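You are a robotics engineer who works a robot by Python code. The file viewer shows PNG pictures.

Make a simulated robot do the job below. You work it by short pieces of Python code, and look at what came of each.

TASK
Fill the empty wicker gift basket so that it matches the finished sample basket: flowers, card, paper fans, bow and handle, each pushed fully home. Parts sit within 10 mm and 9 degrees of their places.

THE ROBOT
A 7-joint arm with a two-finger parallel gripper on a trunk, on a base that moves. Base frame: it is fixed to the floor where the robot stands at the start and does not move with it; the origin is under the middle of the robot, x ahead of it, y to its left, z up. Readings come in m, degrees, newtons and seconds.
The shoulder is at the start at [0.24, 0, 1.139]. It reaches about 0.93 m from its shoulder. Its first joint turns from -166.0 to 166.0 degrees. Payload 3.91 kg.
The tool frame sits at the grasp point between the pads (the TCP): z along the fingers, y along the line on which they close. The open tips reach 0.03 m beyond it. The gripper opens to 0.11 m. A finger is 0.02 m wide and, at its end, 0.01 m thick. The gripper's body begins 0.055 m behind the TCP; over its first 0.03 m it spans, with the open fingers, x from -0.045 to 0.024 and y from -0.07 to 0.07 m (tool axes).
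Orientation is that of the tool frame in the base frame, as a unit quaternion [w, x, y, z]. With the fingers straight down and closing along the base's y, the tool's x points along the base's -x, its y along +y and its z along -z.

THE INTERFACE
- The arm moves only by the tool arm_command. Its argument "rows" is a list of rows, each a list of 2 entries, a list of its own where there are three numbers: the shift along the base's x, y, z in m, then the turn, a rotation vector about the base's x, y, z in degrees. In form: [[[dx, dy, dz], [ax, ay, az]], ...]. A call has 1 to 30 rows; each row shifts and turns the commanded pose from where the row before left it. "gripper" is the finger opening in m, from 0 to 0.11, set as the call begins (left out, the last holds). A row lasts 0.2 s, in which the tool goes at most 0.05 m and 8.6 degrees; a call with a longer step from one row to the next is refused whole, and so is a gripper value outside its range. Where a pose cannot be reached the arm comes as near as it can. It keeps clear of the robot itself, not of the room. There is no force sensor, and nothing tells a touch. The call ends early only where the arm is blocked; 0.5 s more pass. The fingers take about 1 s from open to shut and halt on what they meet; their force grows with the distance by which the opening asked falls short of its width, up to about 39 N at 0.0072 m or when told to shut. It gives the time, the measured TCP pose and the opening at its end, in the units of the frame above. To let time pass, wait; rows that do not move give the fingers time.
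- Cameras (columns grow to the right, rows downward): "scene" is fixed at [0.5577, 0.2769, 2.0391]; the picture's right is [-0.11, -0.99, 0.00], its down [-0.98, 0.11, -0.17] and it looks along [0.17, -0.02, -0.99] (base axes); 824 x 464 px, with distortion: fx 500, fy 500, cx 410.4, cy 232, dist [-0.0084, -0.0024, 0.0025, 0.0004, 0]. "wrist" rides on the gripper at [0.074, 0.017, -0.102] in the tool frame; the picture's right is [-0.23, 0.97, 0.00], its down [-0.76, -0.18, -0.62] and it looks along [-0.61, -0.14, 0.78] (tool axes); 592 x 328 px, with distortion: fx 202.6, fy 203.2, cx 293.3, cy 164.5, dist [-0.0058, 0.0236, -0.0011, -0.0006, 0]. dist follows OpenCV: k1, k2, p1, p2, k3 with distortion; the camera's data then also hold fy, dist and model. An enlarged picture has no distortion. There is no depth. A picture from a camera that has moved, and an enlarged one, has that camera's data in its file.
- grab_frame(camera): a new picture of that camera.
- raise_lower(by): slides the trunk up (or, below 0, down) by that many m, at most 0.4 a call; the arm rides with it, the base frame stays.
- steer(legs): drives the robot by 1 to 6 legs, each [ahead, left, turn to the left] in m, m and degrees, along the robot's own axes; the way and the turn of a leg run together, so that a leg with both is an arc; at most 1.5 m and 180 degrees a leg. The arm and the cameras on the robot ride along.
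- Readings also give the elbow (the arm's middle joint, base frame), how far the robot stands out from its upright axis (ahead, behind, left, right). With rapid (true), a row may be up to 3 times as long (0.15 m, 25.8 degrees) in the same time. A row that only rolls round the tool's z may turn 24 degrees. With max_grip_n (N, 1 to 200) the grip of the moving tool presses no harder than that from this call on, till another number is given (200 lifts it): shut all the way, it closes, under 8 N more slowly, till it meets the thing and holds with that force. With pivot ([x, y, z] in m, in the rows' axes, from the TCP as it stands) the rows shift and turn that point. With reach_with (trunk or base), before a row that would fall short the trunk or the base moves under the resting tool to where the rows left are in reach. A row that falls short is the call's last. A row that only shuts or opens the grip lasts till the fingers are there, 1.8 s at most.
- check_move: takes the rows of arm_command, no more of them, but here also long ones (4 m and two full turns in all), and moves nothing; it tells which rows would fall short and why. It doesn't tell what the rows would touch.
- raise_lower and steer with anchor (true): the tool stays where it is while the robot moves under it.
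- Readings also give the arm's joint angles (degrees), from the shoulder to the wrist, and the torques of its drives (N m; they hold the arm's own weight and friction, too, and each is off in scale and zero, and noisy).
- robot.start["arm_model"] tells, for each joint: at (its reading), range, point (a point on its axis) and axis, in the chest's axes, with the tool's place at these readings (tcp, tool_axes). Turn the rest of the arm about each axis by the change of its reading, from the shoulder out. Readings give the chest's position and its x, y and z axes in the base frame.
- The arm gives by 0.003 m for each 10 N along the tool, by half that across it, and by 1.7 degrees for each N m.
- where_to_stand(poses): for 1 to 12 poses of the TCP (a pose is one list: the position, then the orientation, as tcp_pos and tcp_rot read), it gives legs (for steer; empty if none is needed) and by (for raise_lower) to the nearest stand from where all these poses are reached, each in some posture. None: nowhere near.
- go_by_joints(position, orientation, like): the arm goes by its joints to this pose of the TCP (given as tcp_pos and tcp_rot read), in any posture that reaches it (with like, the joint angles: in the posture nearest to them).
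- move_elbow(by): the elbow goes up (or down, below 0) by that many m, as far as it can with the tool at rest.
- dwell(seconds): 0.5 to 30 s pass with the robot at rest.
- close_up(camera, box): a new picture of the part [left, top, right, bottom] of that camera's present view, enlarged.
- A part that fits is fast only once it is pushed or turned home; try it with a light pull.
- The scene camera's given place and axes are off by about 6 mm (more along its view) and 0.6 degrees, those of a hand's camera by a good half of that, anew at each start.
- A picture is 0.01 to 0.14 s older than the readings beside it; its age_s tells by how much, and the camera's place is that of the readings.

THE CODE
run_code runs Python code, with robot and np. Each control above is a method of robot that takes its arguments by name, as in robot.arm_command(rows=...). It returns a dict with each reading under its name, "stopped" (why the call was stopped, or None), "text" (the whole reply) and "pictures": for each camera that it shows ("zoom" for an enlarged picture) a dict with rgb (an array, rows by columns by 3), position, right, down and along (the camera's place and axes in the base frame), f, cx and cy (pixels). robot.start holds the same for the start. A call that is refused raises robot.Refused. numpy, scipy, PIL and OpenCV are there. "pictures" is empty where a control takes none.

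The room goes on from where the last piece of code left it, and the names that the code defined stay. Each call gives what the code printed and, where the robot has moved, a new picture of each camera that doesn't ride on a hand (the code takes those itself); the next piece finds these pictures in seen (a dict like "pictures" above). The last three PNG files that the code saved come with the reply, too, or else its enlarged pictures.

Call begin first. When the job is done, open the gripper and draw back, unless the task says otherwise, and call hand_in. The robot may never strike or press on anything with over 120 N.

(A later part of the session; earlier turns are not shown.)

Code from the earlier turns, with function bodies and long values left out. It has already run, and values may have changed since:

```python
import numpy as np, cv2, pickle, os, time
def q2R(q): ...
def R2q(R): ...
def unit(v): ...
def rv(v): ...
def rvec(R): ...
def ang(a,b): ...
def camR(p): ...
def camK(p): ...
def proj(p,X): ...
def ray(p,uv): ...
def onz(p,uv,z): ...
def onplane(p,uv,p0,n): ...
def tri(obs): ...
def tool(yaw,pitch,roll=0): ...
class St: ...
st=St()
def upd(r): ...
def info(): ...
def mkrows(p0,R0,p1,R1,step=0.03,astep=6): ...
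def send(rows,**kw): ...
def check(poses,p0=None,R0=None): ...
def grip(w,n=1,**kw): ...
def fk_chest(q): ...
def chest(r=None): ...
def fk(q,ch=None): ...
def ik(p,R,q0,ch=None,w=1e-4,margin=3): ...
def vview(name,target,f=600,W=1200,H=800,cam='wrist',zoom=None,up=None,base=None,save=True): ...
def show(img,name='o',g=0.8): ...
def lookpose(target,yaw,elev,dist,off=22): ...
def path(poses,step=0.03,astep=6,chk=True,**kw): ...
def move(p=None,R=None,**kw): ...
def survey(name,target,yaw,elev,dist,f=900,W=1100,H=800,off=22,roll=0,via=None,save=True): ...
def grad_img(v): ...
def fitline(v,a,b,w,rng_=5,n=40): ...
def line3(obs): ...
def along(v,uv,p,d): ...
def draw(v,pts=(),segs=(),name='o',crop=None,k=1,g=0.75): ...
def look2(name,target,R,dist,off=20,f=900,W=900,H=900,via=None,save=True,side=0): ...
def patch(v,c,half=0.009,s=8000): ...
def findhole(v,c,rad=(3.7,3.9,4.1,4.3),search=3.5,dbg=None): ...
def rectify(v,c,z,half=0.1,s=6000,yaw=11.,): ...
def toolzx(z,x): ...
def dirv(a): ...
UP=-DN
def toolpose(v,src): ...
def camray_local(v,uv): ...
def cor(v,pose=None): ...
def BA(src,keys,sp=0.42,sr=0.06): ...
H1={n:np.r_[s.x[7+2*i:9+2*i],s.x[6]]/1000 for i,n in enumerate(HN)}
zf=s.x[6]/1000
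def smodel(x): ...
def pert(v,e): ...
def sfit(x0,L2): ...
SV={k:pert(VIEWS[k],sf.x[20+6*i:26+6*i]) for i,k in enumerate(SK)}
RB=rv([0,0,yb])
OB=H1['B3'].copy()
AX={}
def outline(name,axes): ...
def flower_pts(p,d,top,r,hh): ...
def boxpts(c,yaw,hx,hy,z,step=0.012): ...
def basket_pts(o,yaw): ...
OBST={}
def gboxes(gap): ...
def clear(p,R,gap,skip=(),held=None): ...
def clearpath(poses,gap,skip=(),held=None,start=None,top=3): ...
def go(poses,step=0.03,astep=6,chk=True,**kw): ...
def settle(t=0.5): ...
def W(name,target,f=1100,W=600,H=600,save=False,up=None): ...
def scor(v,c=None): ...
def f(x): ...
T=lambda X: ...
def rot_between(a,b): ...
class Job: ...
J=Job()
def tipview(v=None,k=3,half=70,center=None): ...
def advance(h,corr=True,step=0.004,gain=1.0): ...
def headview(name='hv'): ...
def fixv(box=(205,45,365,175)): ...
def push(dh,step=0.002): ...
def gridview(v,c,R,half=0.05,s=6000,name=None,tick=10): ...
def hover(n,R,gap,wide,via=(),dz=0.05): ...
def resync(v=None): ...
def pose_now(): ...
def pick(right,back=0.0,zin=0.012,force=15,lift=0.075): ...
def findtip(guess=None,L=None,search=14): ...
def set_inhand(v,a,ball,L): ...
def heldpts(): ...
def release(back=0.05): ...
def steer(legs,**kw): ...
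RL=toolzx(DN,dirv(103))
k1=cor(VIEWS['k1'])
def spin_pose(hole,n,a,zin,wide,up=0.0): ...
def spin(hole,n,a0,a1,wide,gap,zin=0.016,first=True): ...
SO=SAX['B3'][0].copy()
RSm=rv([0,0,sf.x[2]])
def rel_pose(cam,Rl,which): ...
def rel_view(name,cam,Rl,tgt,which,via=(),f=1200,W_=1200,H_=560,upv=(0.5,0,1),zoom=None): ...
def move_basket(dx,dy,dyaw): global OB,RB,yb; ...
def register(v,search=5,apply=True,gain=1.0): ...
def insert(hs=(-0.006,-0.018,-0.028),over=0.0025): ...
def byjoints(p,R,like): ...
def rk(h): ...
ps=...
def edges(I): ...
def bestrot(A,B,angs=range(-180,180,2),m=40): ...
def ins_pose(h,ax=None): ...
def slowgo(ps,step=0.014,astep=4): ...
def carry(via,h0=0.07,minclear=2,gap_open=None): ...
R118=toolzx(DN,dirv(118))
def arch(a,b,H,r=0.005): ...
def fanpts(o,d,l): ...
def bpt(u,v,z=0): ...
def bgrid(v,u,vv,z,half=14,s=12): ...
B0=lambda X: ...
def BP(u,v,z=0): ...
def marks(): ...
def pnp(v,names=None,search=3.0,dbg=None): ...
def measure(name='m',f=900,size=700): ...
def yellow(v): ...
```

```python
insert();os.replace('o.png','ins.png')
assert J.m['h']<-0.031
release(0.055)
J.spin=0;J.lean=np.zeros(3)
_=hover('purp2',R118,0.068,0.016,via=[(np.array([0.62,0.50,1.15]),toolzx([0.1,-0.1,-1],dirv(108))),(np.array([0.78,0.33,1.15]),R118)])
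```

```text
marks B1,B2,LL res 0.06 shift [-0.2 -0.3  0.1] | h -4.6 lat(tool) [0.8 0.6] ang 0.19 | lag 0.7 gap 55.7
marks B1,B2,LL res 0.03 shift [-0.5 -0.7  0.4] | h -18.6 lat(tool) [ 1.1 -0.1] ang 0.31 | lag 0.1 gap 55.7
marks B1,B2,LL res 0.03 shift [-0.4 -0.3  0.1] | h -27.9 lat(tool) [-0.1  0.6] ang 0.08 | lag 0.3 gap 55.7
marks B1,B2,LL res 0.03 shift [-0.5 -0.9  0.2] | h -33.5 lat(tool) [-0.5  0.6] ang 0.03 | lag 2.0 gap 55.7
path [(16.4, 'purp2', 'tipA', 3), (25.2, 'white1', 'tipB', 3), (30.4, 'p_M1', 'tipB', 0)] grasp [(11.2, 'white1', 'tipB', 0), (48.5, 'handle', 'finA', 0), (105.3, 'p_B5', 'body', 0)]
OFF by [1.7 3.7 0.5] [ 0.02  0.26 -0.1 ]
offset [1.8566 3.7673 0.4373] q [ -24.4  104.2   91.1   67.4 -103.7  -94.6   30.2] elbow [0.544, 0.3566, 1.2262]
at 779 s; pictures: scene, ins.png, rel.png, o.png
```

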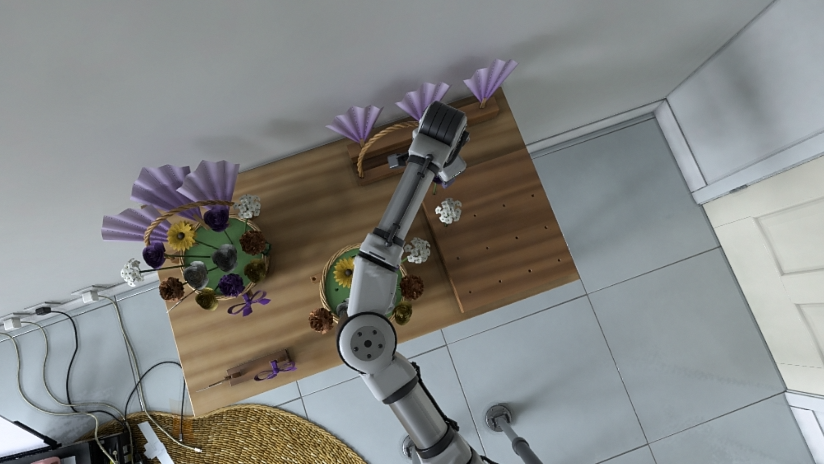

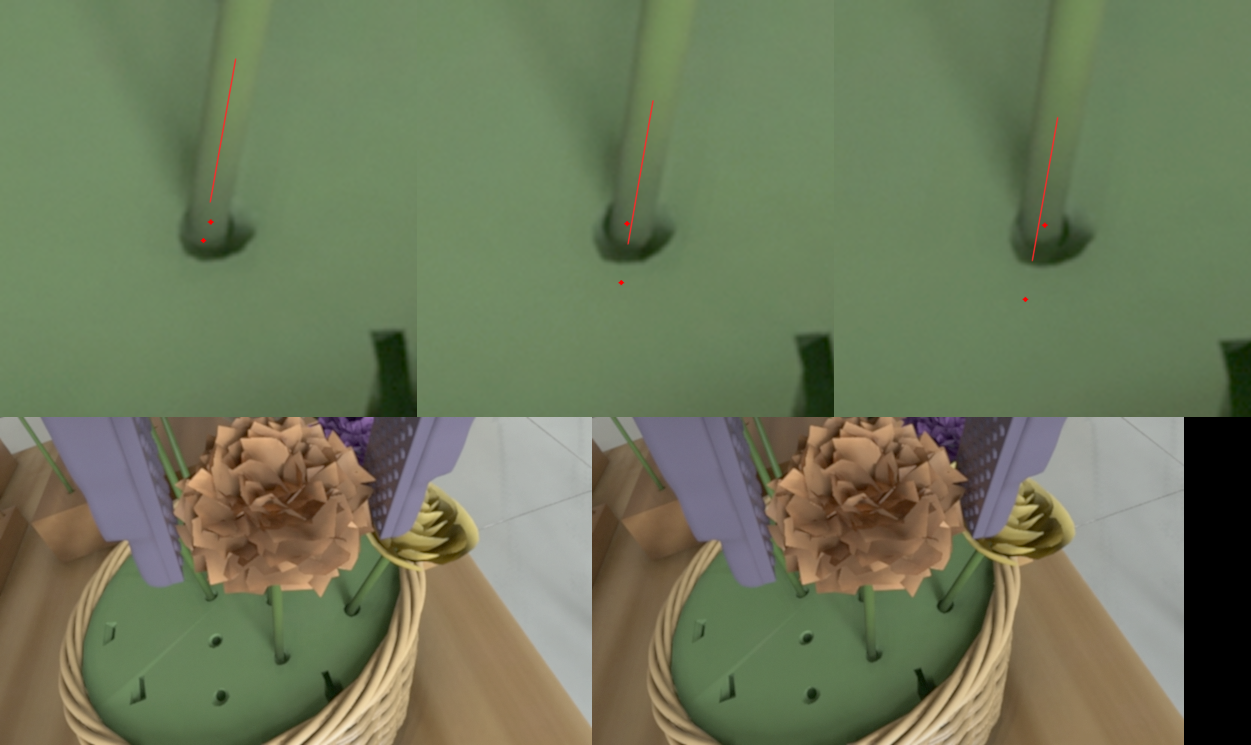

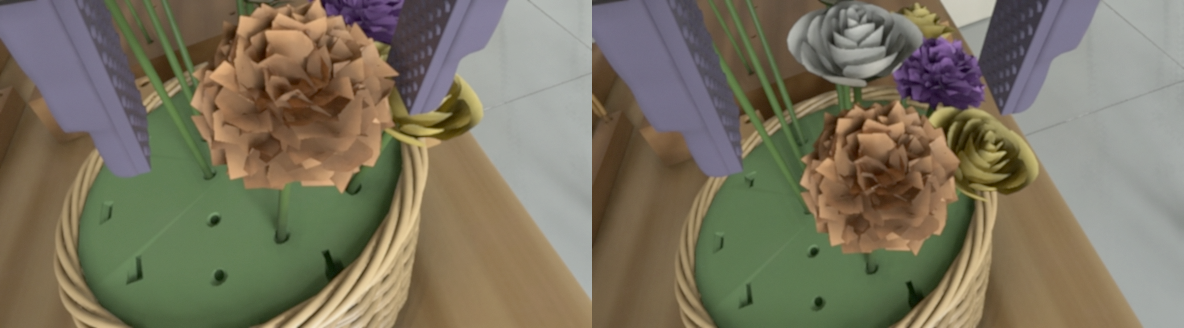

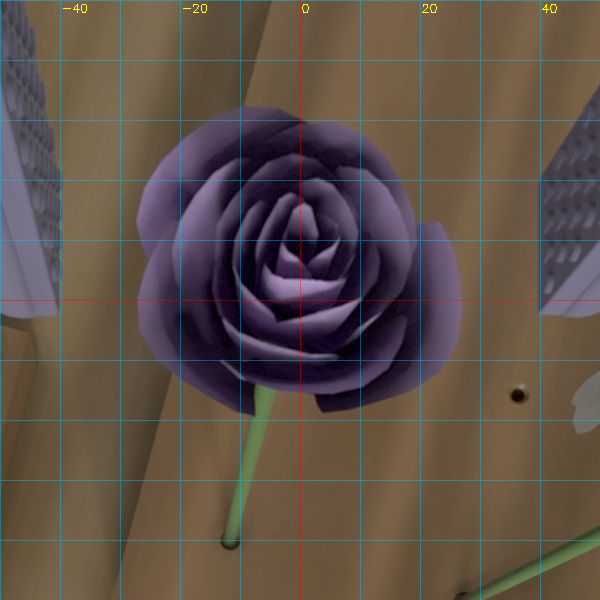

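```python
J.lean=-R118[:,0]*0.002
pick(-0.3,4.0,zin=0.009,force=20);findtip()
```

```text
at grasp err [-0.3911 -0.4972  0.1134]
gap 0.0526 0.0518 moved [ 0.0048  0.0039 -0.002 ]
gap 0.0518
head [ 2.3 -0.6  0. ] tip [  3.8   0.9 229.9] tilt [0.4 0.4]
score 1.50 1.00 width 16.2/15.4
at 790 s; pictures: scene, pk.png, tip.png
```

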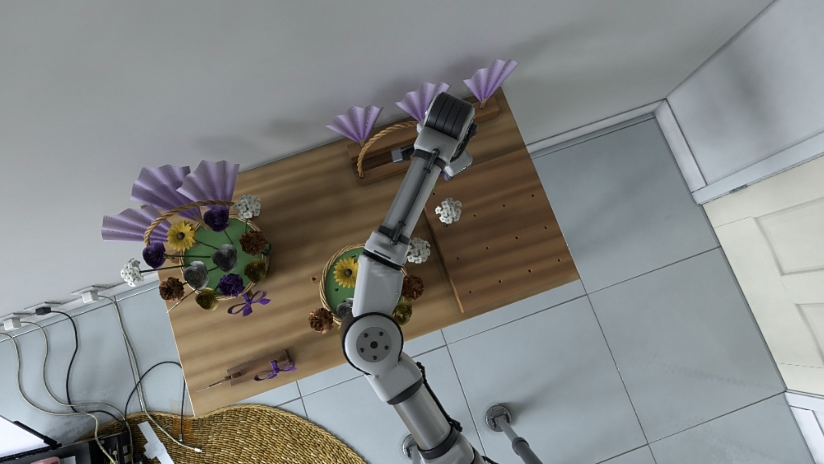

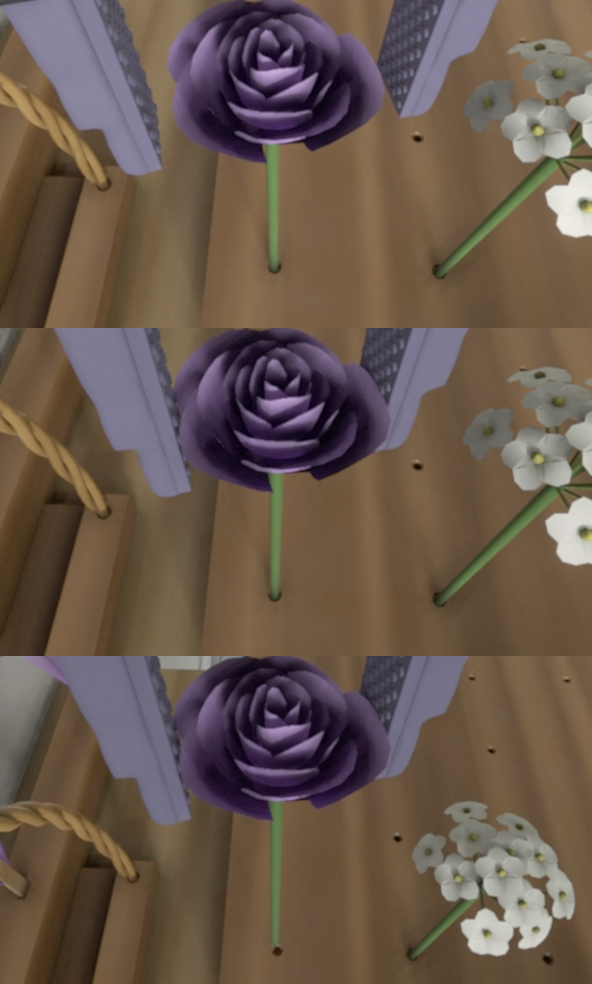

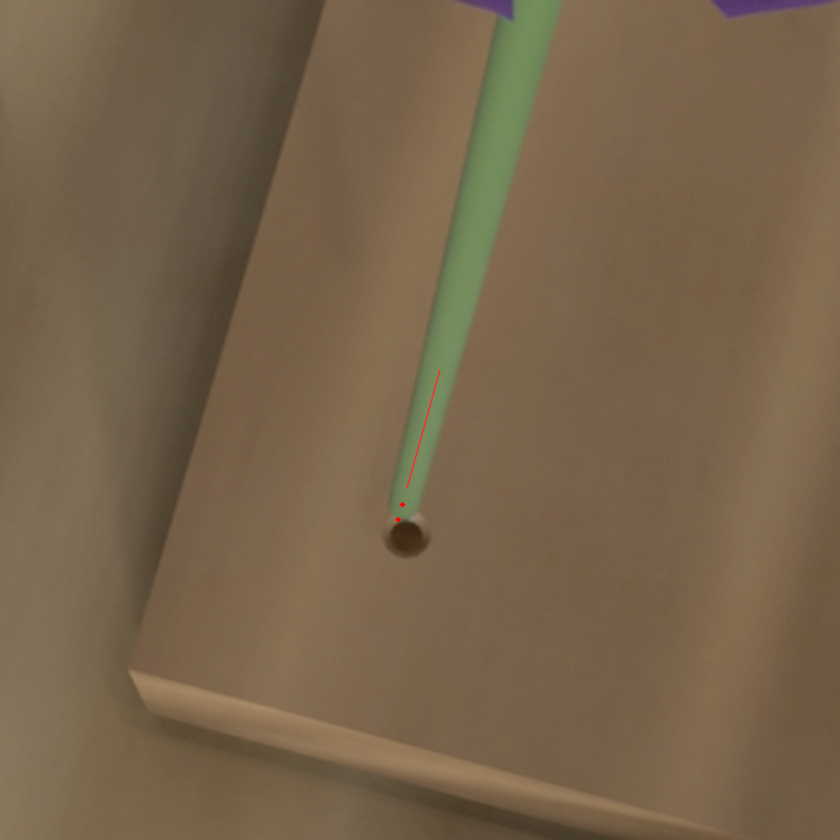

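```python
carry([(np.array([0.84,0.27,1.14]),R118),(np.array([0.73,0.46,1.145]),toolzx([0.0,-0.15,-1],dirv(118)))],h0=0.04,gap_open=0.074)
```

```text
path [(22.3, 'basket', 'held', 3), (29.0, 'rack', 'held', 0), (31.5, 'p_B3', 'held', 3)] 
insert [(11.2, 'p_B3', 'held', 0), (22.3, 'p_M2', 'tipB', 0), (29.7, 'p_M1', 'tipB', 0)]
OFF by [-0.9  0.  -4.2] [ 0.28  0.24 -0.1 ]
q [ -75.9  102.4   75.4   93.1 -115.3  -98.7   50.1] elbow [0.2908, 0.5265, 1.2232]
marks B1,B2 res 0.05 shift [ 0.1 -1.1  0.3] | h 23.3 lat(tool) [0.5 0.2] ang 0.09 | lag -1.7 gap 51.8
marks B1,B2 res 0.05 shift [-0.1 -1.1  0.2] | h 14.0 lat(tool) [0.6 0.3] ang 0.14 | lag -0.0 gap 51.7
marks B1 res 0.00 shift [-0.2 -0.2  0. ] | h 6.1 lat(tool) [-0.1  0.3] ang 0.14 | lag 0.1 gap 51.7
at 802 s; pictures: scene, o.png
```

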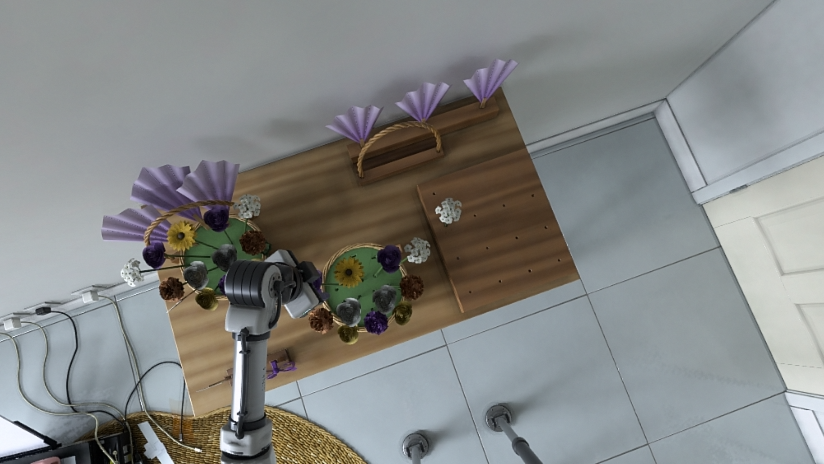

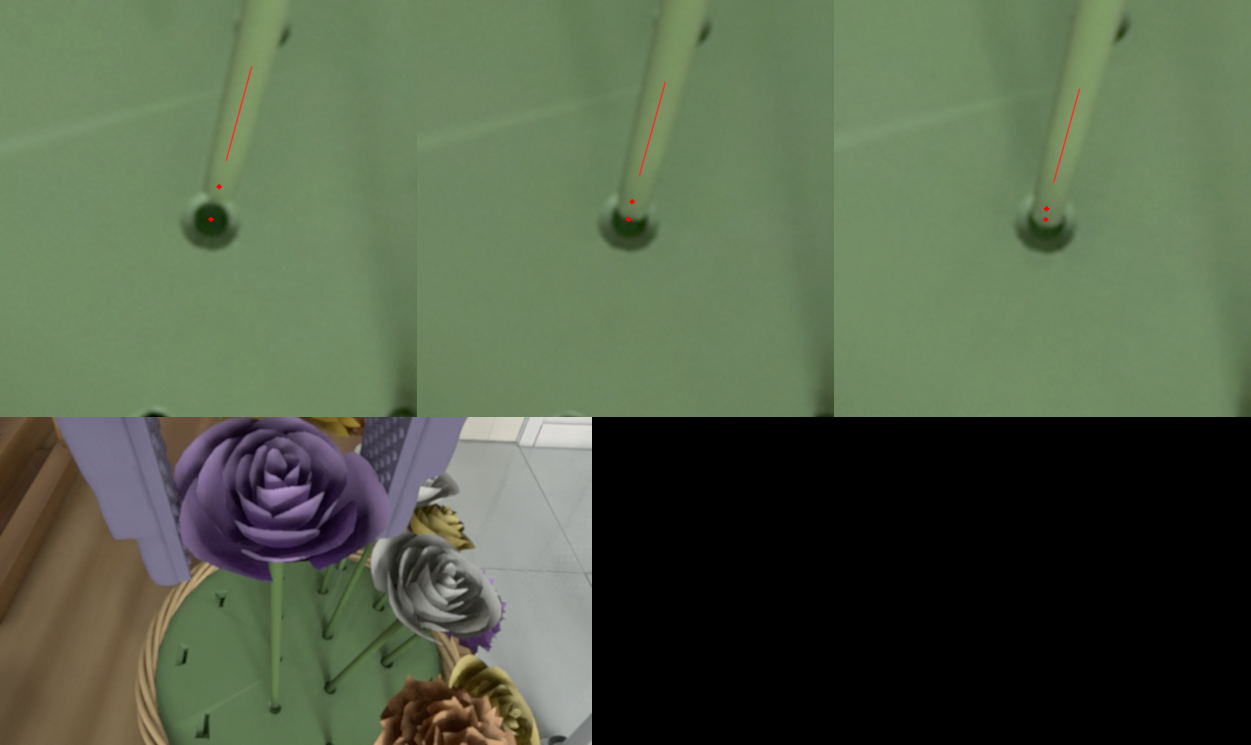

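```python
insert();os.replace('o.png','ins.png')
assert J.m['h']<-0.031
release(0.055)
S_=lambda X:RSm.T@(np.array(X)-SO)*1000
PTS={'fanL top':[('s1',(326,217)),('s2',(420,194)),('s3',(513,126)),('s4',(252,0))][:3],
'fanL outer':[('s1',(247,331)),('s2',(358,295)),('s3',(458,222)),('s4',(172,158))],
'fanL inner':[('s1',(466,264)),('s2',(552,235)),('s3',(629,186))],
'fanC top':[('s1',(495,200)),('s2',(620,161)),('s3',(739,86))],
'fanR top':[('s1',(679,202)),('s2',(802,154)),('s3',(915,101))],
'fanR outer':[('s1',(753,309)),('s2',(906,285)),('s3',(1038,284)),('s4',(909,108))],
'fanR inner':[('s1',(567,254)),('s2',(649,229)),('s3',(729,183))],
'stickL top':[('s2',(516,478)),('s4',(431,363))],
'stickC top':[('s3',(708,435)),('s4',(555,316)),('s5',(896,279))],
'stickR top':[('s1',(622,476)),('s3',(784,484)),('s4',(678,346)),('s5',(983,294))],
'handle top':[('s1',(545,212)),('s2',(580,184)),('s3',(600,143)),('s4',(540,36))],
'card TL':[('s1',(287,620)),('s2',(264,588)),('s3',(295,539)),('s4',(194,618)),('s5',(365,246))],
'card TR':[('s1',(391,556)),('s2',(337,545)),('s3',(337,516)),('s4',(304,569)),('s5',(418,183)),('s6',(361,189))],
'card BL':[('s1',(319,649)),('s2',(305,617)),('s3',(341,570)),('s4',(246,629))],
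'card BR':[('s1',(418,590)),('s2',(378,576)),('s3',(381,549)),('s4',(354,585)),('s6',(408,259))],
'knot':[('s1',(625,777)),('s2',(523,815)),('s3',(449,824)),('s4',(588,815)),('s5',(394,520)),('s6',(544,550))]}
SP={}
for n,o in PTS.items():
    X,res=tri([(SV[k],uv) for k,uv in o]);SP[n]=S_(X);print(n,SP[n].round(1),res.round(1))
```

```text
marks B1 res 0.01 shift [-0.1 -1.1  0.1] | h -7.2 lat(tool) [ 0.3 -0.2] ang 0.16 | lag -1.1 gap 51.7
marks B1 res 0.01 shift [ 0.2 -0.7  0.1] | h -17.3 lat(tool) [-0.2 -0.3] ang 0.24 | lag -0.4 gap 51.7
marks B1,LL res 0.08 shift [-0.2 -0.4  0.1] | h -28.0 lat(tool) [ 0.5 -0.2] ang 0.20 | lag -0.4 gap 51.7
marks B1 res 0.01 shift [ 0.1 -1.   0.1] | h -34.3 lat(tool) [ 0.3 -0.4] ang 0.20 | lag 0.6 gap 51.7
fanL top [107.6 106.2 218.6] [0.8 0.4 0.9]
fanL outer [ 93.6 155.5 163.6] [3.9 2.3 5.7 4.2]
fanL inner [ 95.2  27.7 190.7] [0.4 1.  0.9]
fanC top [156.1  -1.5 216.8] [0.2 0.3 0.2]
fanR top [ 107.4 -108.1  218.9] [0.1 0.1 0.2]
fanR outer [  95.5 -158.3  150.9] [0.2 0.6 0.8 1.3]
fanR inner [ 87.9 -31.  193.5] [1.6 2.1 1. ]
stickL top [59.1 59.4 59. ] [0.6 0.6]
stickC top [83.  -1.  60.5] [0.3 0.7 0.4]
stickR top [ 56.6 -59.1  60.2] [0.7 0.8 1.2 0.9]
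handle top [ 40.1  -6.2 228.5] [0.7 2.8 1.2 2.4]
card TL [-83.2 144.4  72.5] [0.5 0.8 1.  0.9 0.7]
card TR [-83.2  95.6  99.1] [0.7 0.7 1.  1.  0.5 0.4]
card BL [-73.  132.7  47.7] [0.6 0.9 1.2 1.2]
card BR [-74.8  83.6  75.5] [0.3 0.6 0.6 0.7 0.2]
knot [-143.7    0.5    2.5] [0.5 0.2 0.6 0.3 0.7 0.6]
at 812 s; pictures: scene, ins.png, rel.png
```

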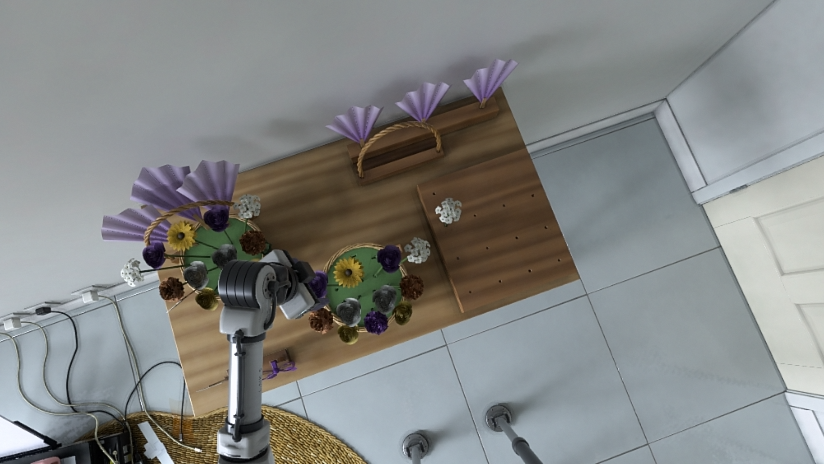

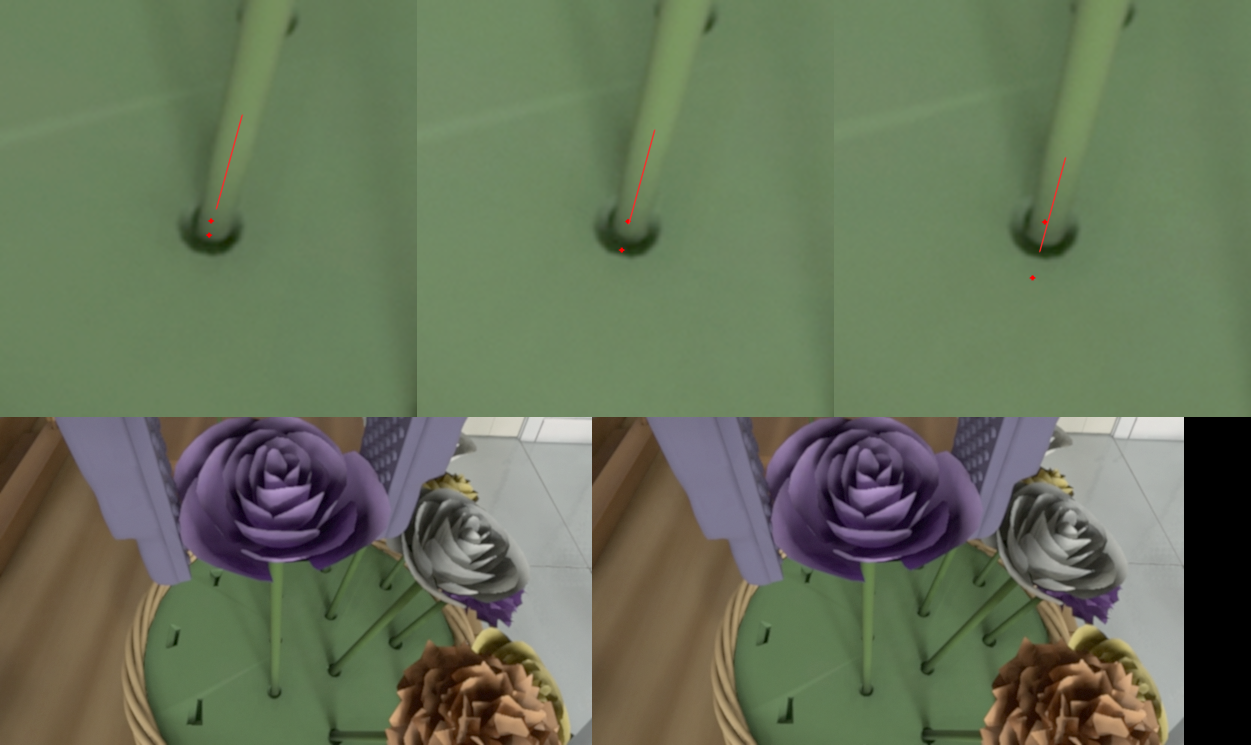

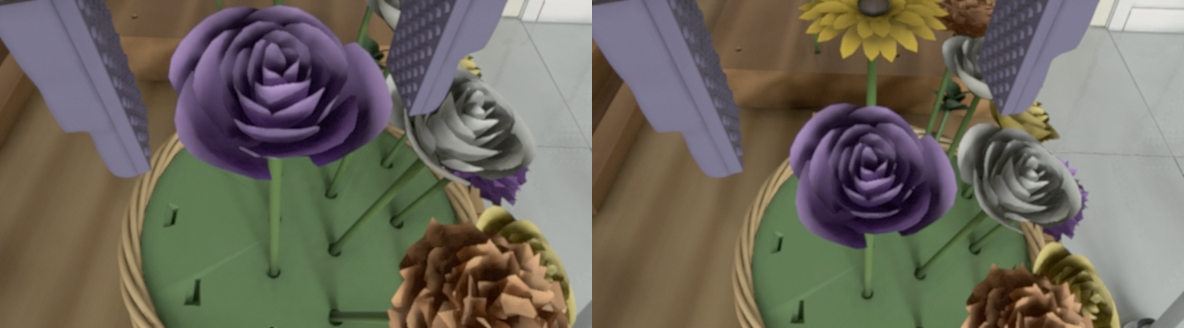

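```python
SLOT={'fL':(40,42.1),'fC':(60,0),'fR':(40,-42.1),'card':(-49.5,74.2)}
def slotframe(k,o=None,R=None):
    o=OB if o is None else o;R=RB if R is None else R
    h=np.array([*SLOT[k],0])/1000;d=unit(h+[0,0,0.141]);w=unit(np.cross(d,[1,0,0]));n=np.cross(w,d)
    return o+R@h,R@d,R@w,R@n   # mouth, axis, width dir (left), normal (to the back)
for k in ('fL','fC','fR'):
    o,d,w,n=slotframe(k,SO,RSm);OBST['s_'+k]=np.r_[fanpts(o+d*0.025,d,w)]
OBST['s_handle']=arch(SO+RSm@[0.041,0.103,0.005],SO+RSm@[0.041,-0.103,0.005],0.228)
OBST['s_bow']=np.array([np.r_[SO+RSm@[-0.146,v,0.0],0.025] for v in (-0.03,0,0.03)])
print(slotframe('card'))
J.spin=0;J.lean=RL[:,0]*0.002
_=hover('white1',RL,0.074,0.018,via=[(np.array([0.68,0.45,1.17]),RL),(np.array([0.77,0.25,1.15]),RL)])
```

```text
(array([0.6022, 0.4416, 0.8697]), array([-0.3941,  0.3612,  0.8451]), array([-0.2108,  0.8595, -0.4657]), array([0.8946, 0.3617, 0.2625]))
path [(14.9, 'white1', 'tipB', 3), (31.1, 'p_B2', 'tipB', 0), (39.5, 'p_B3', 'tipB', 0)] grasp [(58.1, 'p_B5', 'body', 0), (72.2, 'p_B4', 'cam', 0), (109.9, 'p_M4', 'finB', 0)]
offset [-0.5688  1.1699  0.402 ] q [ -35.1  105.6   88.8   92.1 -105.7  -90.6   31.3] elbow [0.504, 0.4063, 1.2366]
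at 817 s; pictures: scene, o.png
```

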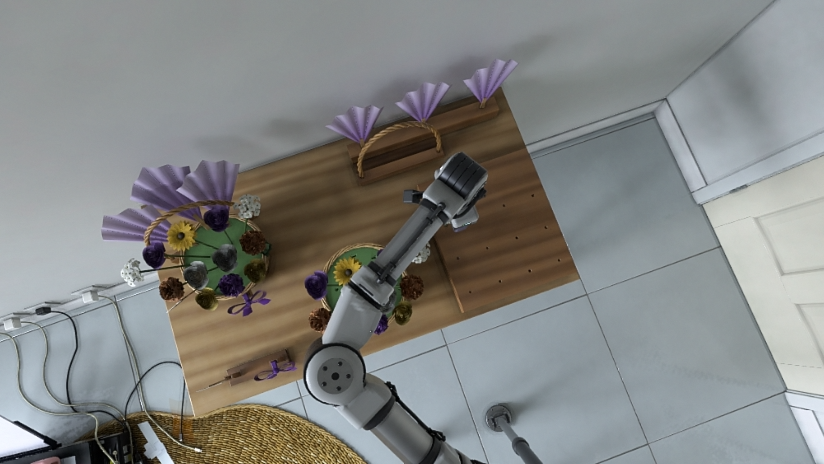

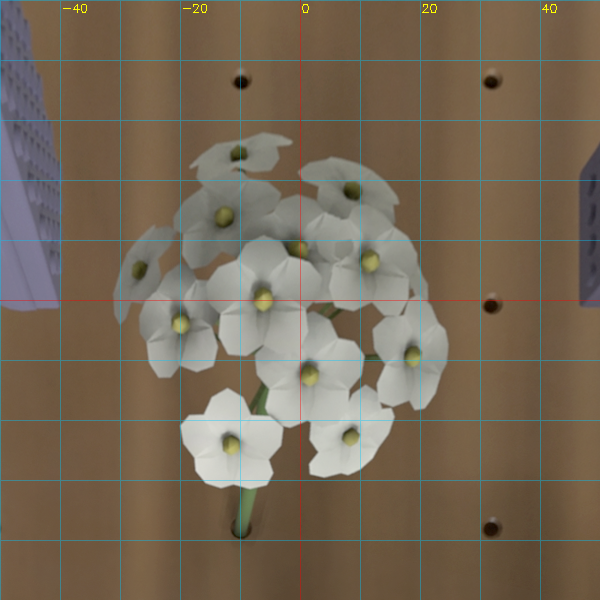

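```python
pick(-3.6,3.3,zin=0.004,force=20);findtip()
```

```text
at grasp err [-0.5252 -0.9319 -1.0048]
gap 0.055 0.0541 moved [-0.0032 -0.1     0.    ]
gap 0.054
head [ 6.2 -3.1  0. ] tip [  2.5  -2.2 210.8] tilt [-1.   0.2]
score 1.50 1.10 width 17.1/16.3
at 830 s; pictures: scene, pk.png, tip.png
```

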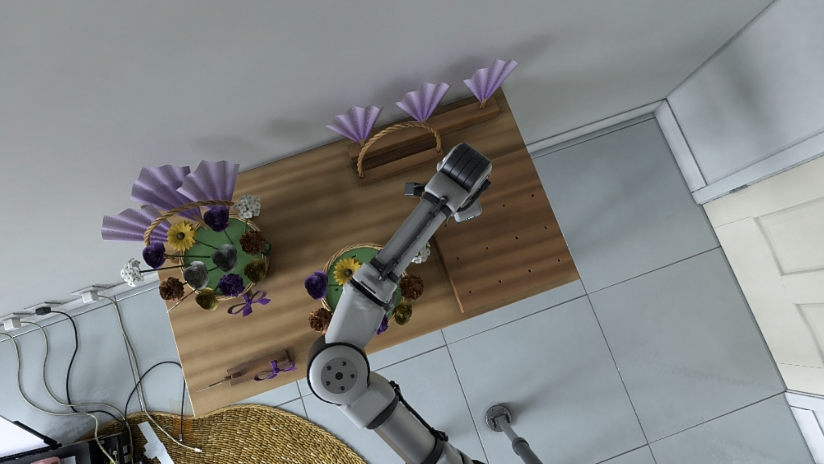

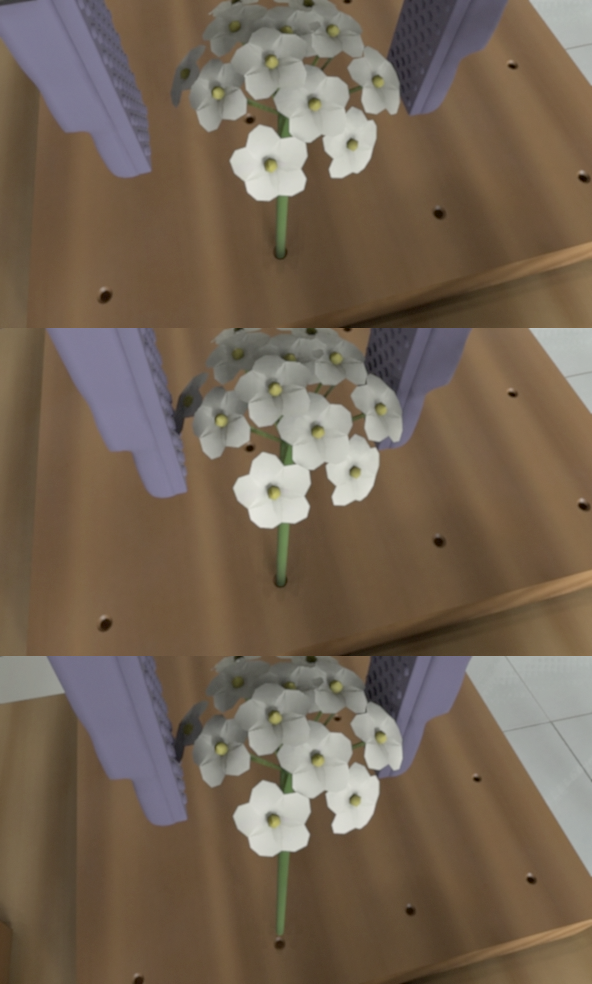

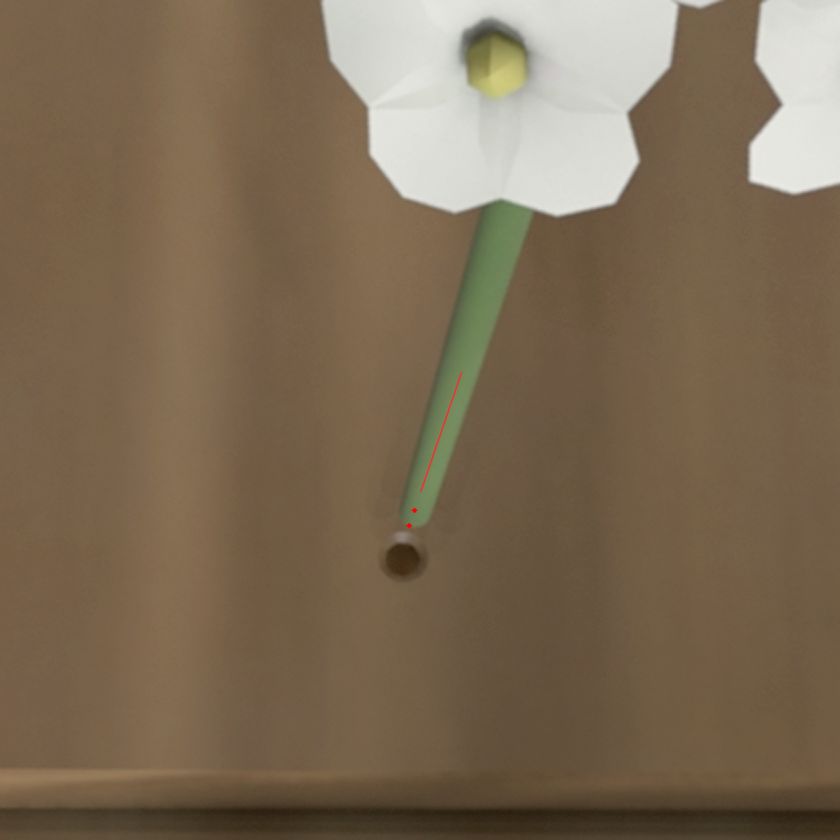

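```python
carry([(np.array([0.80,0.22,1.13]),RL),(np.array([0.76,0.40,1.145]),RL),(np.array([0.70,0.50,1.135]),toolzx([0.03,-0.25,-1],dirv(103)))],h0=0.045,gap_open=0.076)
```

```text
path [(19.1, 'p_B2', 'held', 3), (19.8, 'basket', 'held', 4), (30.1, 'p_M1', 'held', 4)] 
insert [(4.2, 'p_B2', 'held', 0), (4.8, 'p_M1', 'tipB', 0), (45.7, 'p_M2', 'tipB', 0)]
OFF by [-1.2  3.7  2.7] [-0.03  0.23  0.04]
q [ -78.2   95.3   75.1   82.4 -116.1 -101.8   77.2] elbow [0.2767, 0.5341, 1.18]
marks LL res 0.01 shift [ 0.3  0.2 -0. ] | h 26.3 lat(tool) [ 2.4 -0.8] ang 0.36 | lag 1.3 gap 54.0
marks LL res 0.01 shift [ 0.2  0.1 -0. ] | h 14.7 lat(tool) [ 0.1 -0.4] ang 0.22 | lag 0.7 gap 54.0
marks LL res 0.01 shift [-0.1  0.5 -0.1] | h 5.7 lat(tool) [-1.3  0.1] ang 0.38 | lag 0.4 gap 54.0
at 843 s; pictures: scene, o.png
```

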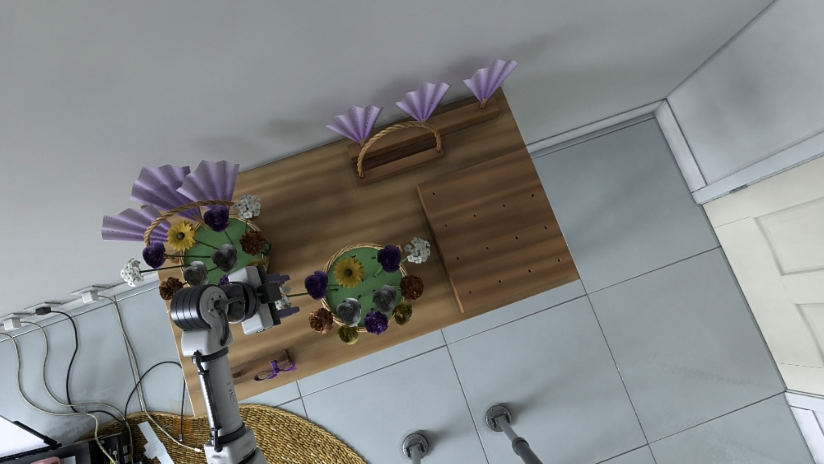

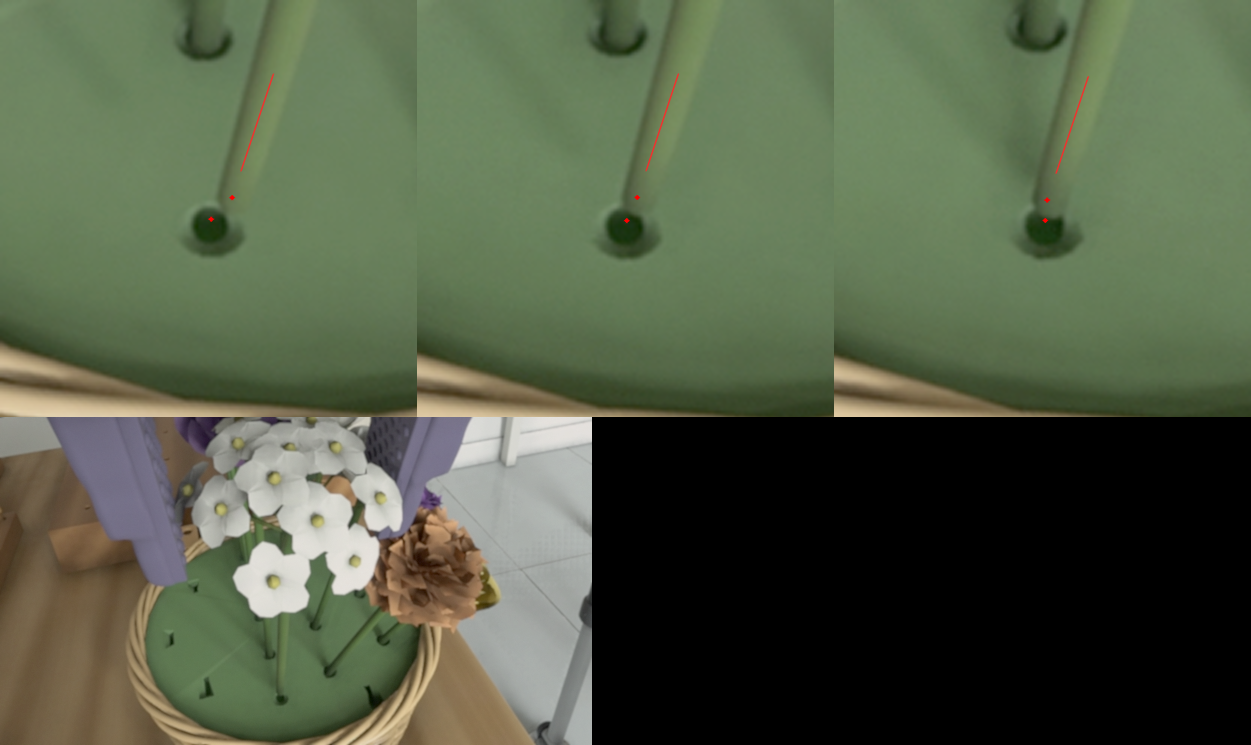

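```python
J.m['ang']*=0;advance(0.002,gain=0.7);measure();assert np.linalg.norm(J.m['lat'])<0.0016
insert();os.replace('o.png','ins.png')
assert J.m['h']<-0.031
J.open=0.072;release(0.055)
for nm,obs in dict(TL=[(k1,(417,63))],TR=[(k1,(566,78))]).items(): pass
sb=robot.grab_frame(camera='scene')['pictures']['scene']
ps=[(np.array([0.56,0.58,1.14]),toolzx([0,-0.1,-1],dirv(120))),(np.array([0.42,0.66,1.10]),toolzx([0.25,0.05,-1],dirv(193)))];print(clearpath(ps,0.072));go(ps);settle();info()
k3=W('k3',[0.48,0.70,0.89],f=900,W=900,H=700,up=UP);draw(k3,name='o')
```

```text
marks LL res 0.00 shift [-0.  -0.1  0. ] | h 1.6 lat(tool) [-0.9 -0.3] ang 0.35 | lag -0.0 gap 54.0
OFF by [-2.6  0.3  6.9] [ 0.34 -0.38  0.23]
marks LL res 0.01 shift [-0.5  0.  -0.1] | h 2.0 lat(tool) [1.5 0.2] ang 0.46 | lag 7.9 gap 54.0
LAGGING
Traceback (most recent call last):
  File "code117", line 3, in <module>
    assert J.m['h']<-0.031
           ^^^^^^^^^^^^^^^
AssertionError
at 845 s; pictures: scene, ins.png
```

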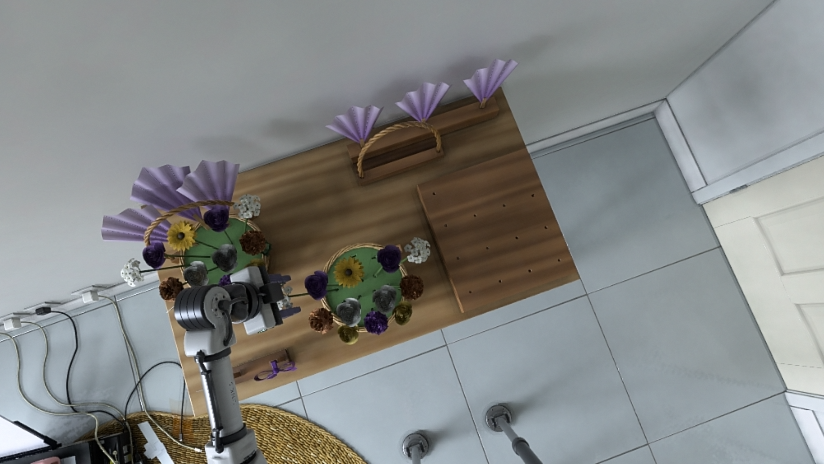

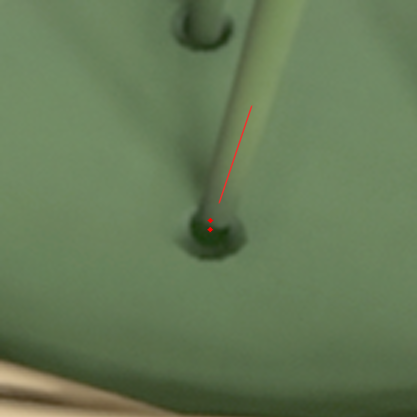

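```python
push(-0.008);push(-0.010);st.cp=st.cp-J.m['lat']*0.0
measure();print(st.gap)
v0=vview('m2',J.ax[0]+J.ax[1]*0.01,f=1200,W=300,H=300,save=False,up=-st.R[:,0]);v=cor(v0,(J.m['p'],J.m['R']))
uv,scr,rr=findhole(v,H1['B1'],search=3);print(scr,rr,RB.T@(onz(v,uv,zf)-H1['B1'])*1000)
im=draw(v,pts=[J.m['p']+J.m['R']@J.tip,J.ax[0],H1['B1']],k=4,crop=[50,50,250,250],name=None,g=1)
show(np.clip((im.astype(float)-20)*2.2,0,255),g=1);print(proj(v,J.m['p']+J.m['R']@J.tip),proj(v,J.ax[0]),uv)
```

```text
marks LL res 0.02 shift [-0.6  0.2 -0.1] | h 11.3 lat(tool) [0.6 0.6] ang 0.13 | lag -0.7 gap 54.0
0.054
0.51305187 4.3 [0.3395 0.5467 0.    ]
[139.4909 163.9875] [138.8346 170.2999] [137.7665 175.2859]
at 849 s; pictures: scene, o.png
```

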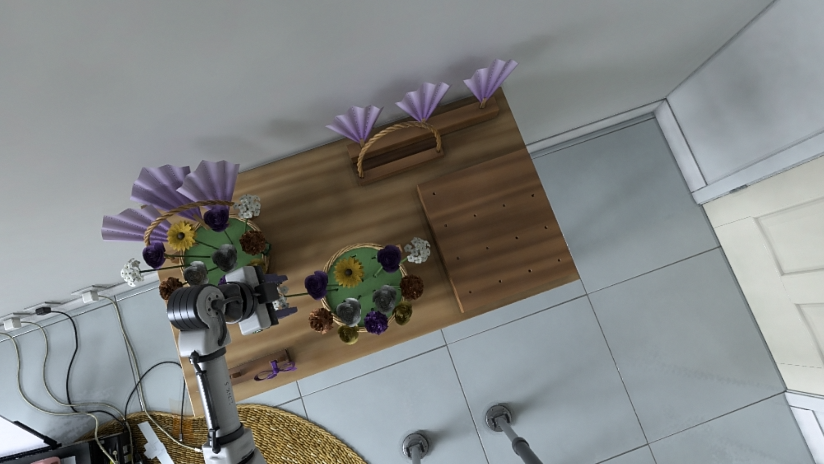

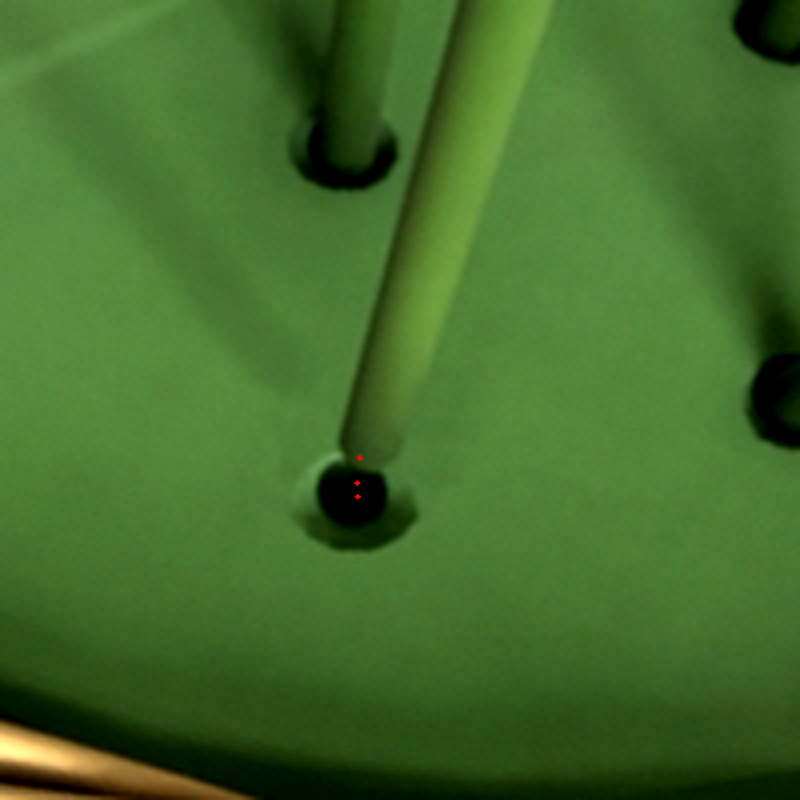

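```python
vt=cor(v0,(np.zeros(3),np.eye(3)))
set_inhand(vt,(50+505/4,50+5/4),(142.4,159.1),J.L)
J.ax=(AX['B1'][0]+RB@[0.0003,0.0010,0],AX['B1'][1])
measure();J.m['ang']*=0.5;advance(0.006,gain=0.8);measure();ims=[tipview()]
J.m['ang']*=0;advance(0.003,gain=0.7);measure();ims.append(tipview());show(np.hstack(ims),g=1)
```

```text
head [ 6.2 -1.9  0. ] tip [  1.1  -3.  210.7] tilt [-1.4 -0.3]
marks LL res 0.02 shift [-0.6  0.2 -0.1] | h 10.9 lat(tool) [-1.7 -0.5] ang 0.67 | lag -0.7 gap 54.0
marks LL res 0.01 shift [ 0.3 -0.1  0. ] | h 6.0 lat(tool) [-1.3 -0.5] ang 0.72 | lag -0.7 gap 54.0
marks LL res 0.00 shift [-0.  -0.1  0. ] | h 4.9 lat(tool) [-0.4 -0.6] ang 0.69 | lag 1.2 gap 54.0
at 851 s; pictures: scene, o.png
```

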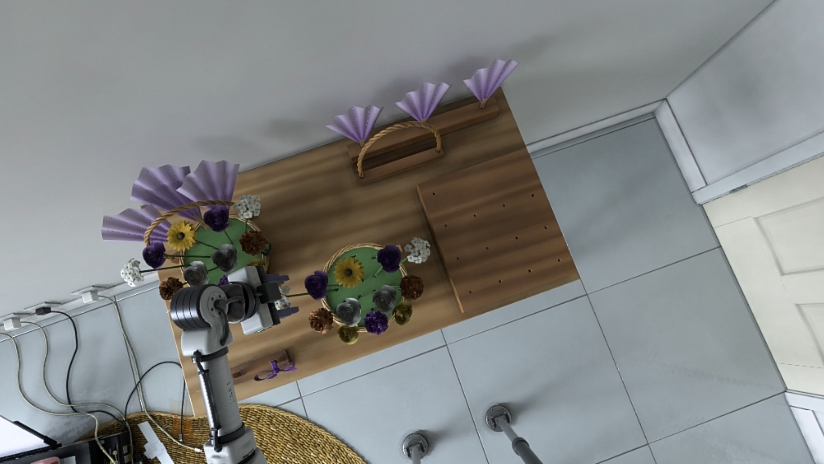

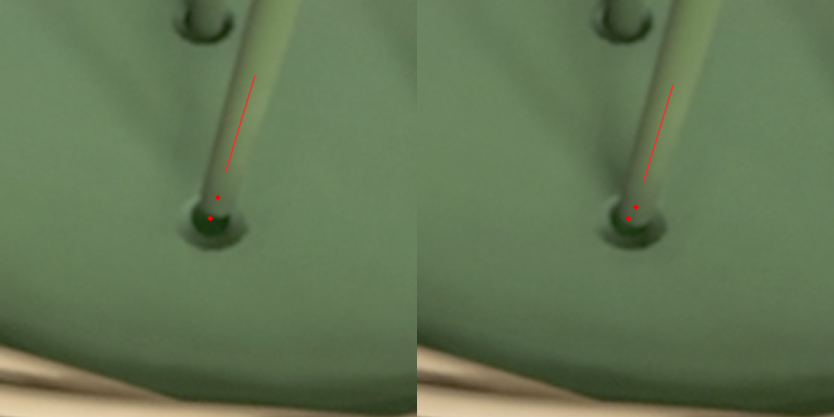

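```python
ims=[]
for h in (0.001,-0.003):
    J.m['ang']*=0;advance(h,gain=1.0,step=0.002);measure();ims.append(tipview())
    if J.m['h']-h>0.0025: break
show(np.hstack(ims),g=1)
```

```text
marks LL res 0.02 shift [-1.   0.4 -0.2] | h 0.4 lat(tool) [-0.2 -0.3] ang 0.69 | lag 0.6 gap 54.0
marks LL res 0.01 shift [-0.3  0.2 -0.1] | h -2.2 lat(tool) [ 0.1 -0.6] ang 0.61 | lag 1.4 gap 54.0
at 853 s; pictures: scene, o.png
```

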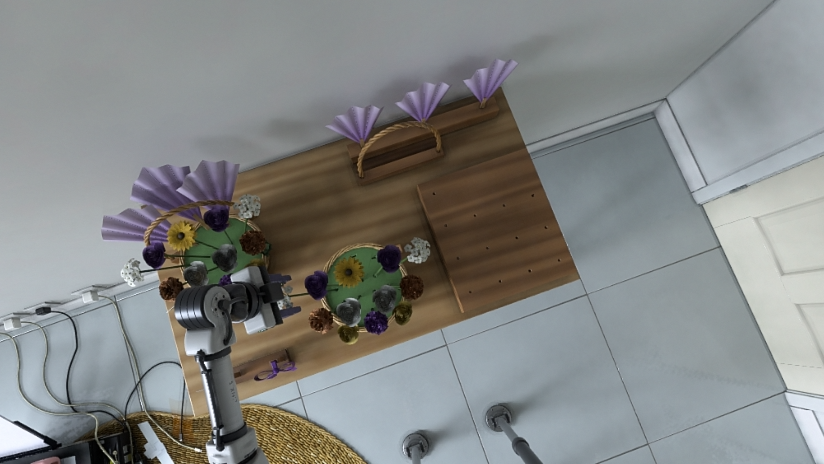

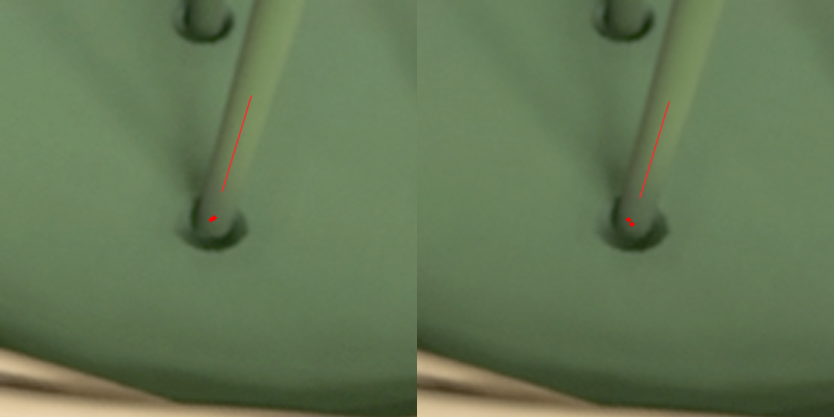

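```python
insert(hs=(-0.008,-0.018,-0.028));os.replace('o.png','ins.png')
assert J.m['h']<-0.031
J.open=0.072;J.ax=AX['B1'];release(0.055)
ps=[(np.array([0.56,0.58,1.14]),toolzx([0,-0.1,-1],dirv(120))),(np.array([0.42,0.66,1.10]),toolzx([0.25,0.05,-1],dirv(193)))];print(clearpath(ps,0.072));go(ps);settle();info()
k3=W('k3',[0.48,0.70,0.89],f=900,W=900,H=700,up=UP);draw(k3,name='o')
```

```text
marks LL res 0.02 shift [-0.8 -0.4  0. ] | h -9.7 lat(tool) [1.  0.7] ang 0.43 | lag -0.3 gap 54.0
marks LL res 0.01 shift [-0.  -0.2  0.1] | h -18.1 lat(tool) [ 1.  -0.1] ang 0.09 | lag -0.4 gap 54.0
marks LL res 0.01 shift [-0.3 -0.  -0. ] | h -27.0 lat(tool) [0.2 0.2] ang 0.15 | lag 0.7 gap 54.0
OFF by [-1.8  3.4  3.2] [-0.15 -0.3   0.1 ]
marks LL res 0.02 shift [-0.7 -0.4  0. ] | h -31.5 lat(tool) [1.7 0.7] ang 0.30 | lag 4.4 gap 54.0
[(26.5, 'p_B1', 'tipA', 0), (47.8, 'p_B2', 'tipA', 0), (67.2, 'p_M1', 'tipB', 0)]
t 868.0 tcp [0.4211 0.6591 1.1008] z [ 0.2421  0.0492 -0.969 ] x [-0.9446 -0.2162 -0.247 ] gap 0.0721 
 q [-114.7  102.    76.5  100.4 -107.3  -86.7   10. ] elbow [0.0604, 0.4793, 1.2235] base [-0.0002, 0.1292, 11.3] chest z 1.1388
at 868 s; pictures: scene, ins.png, rel.png, o.png
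```

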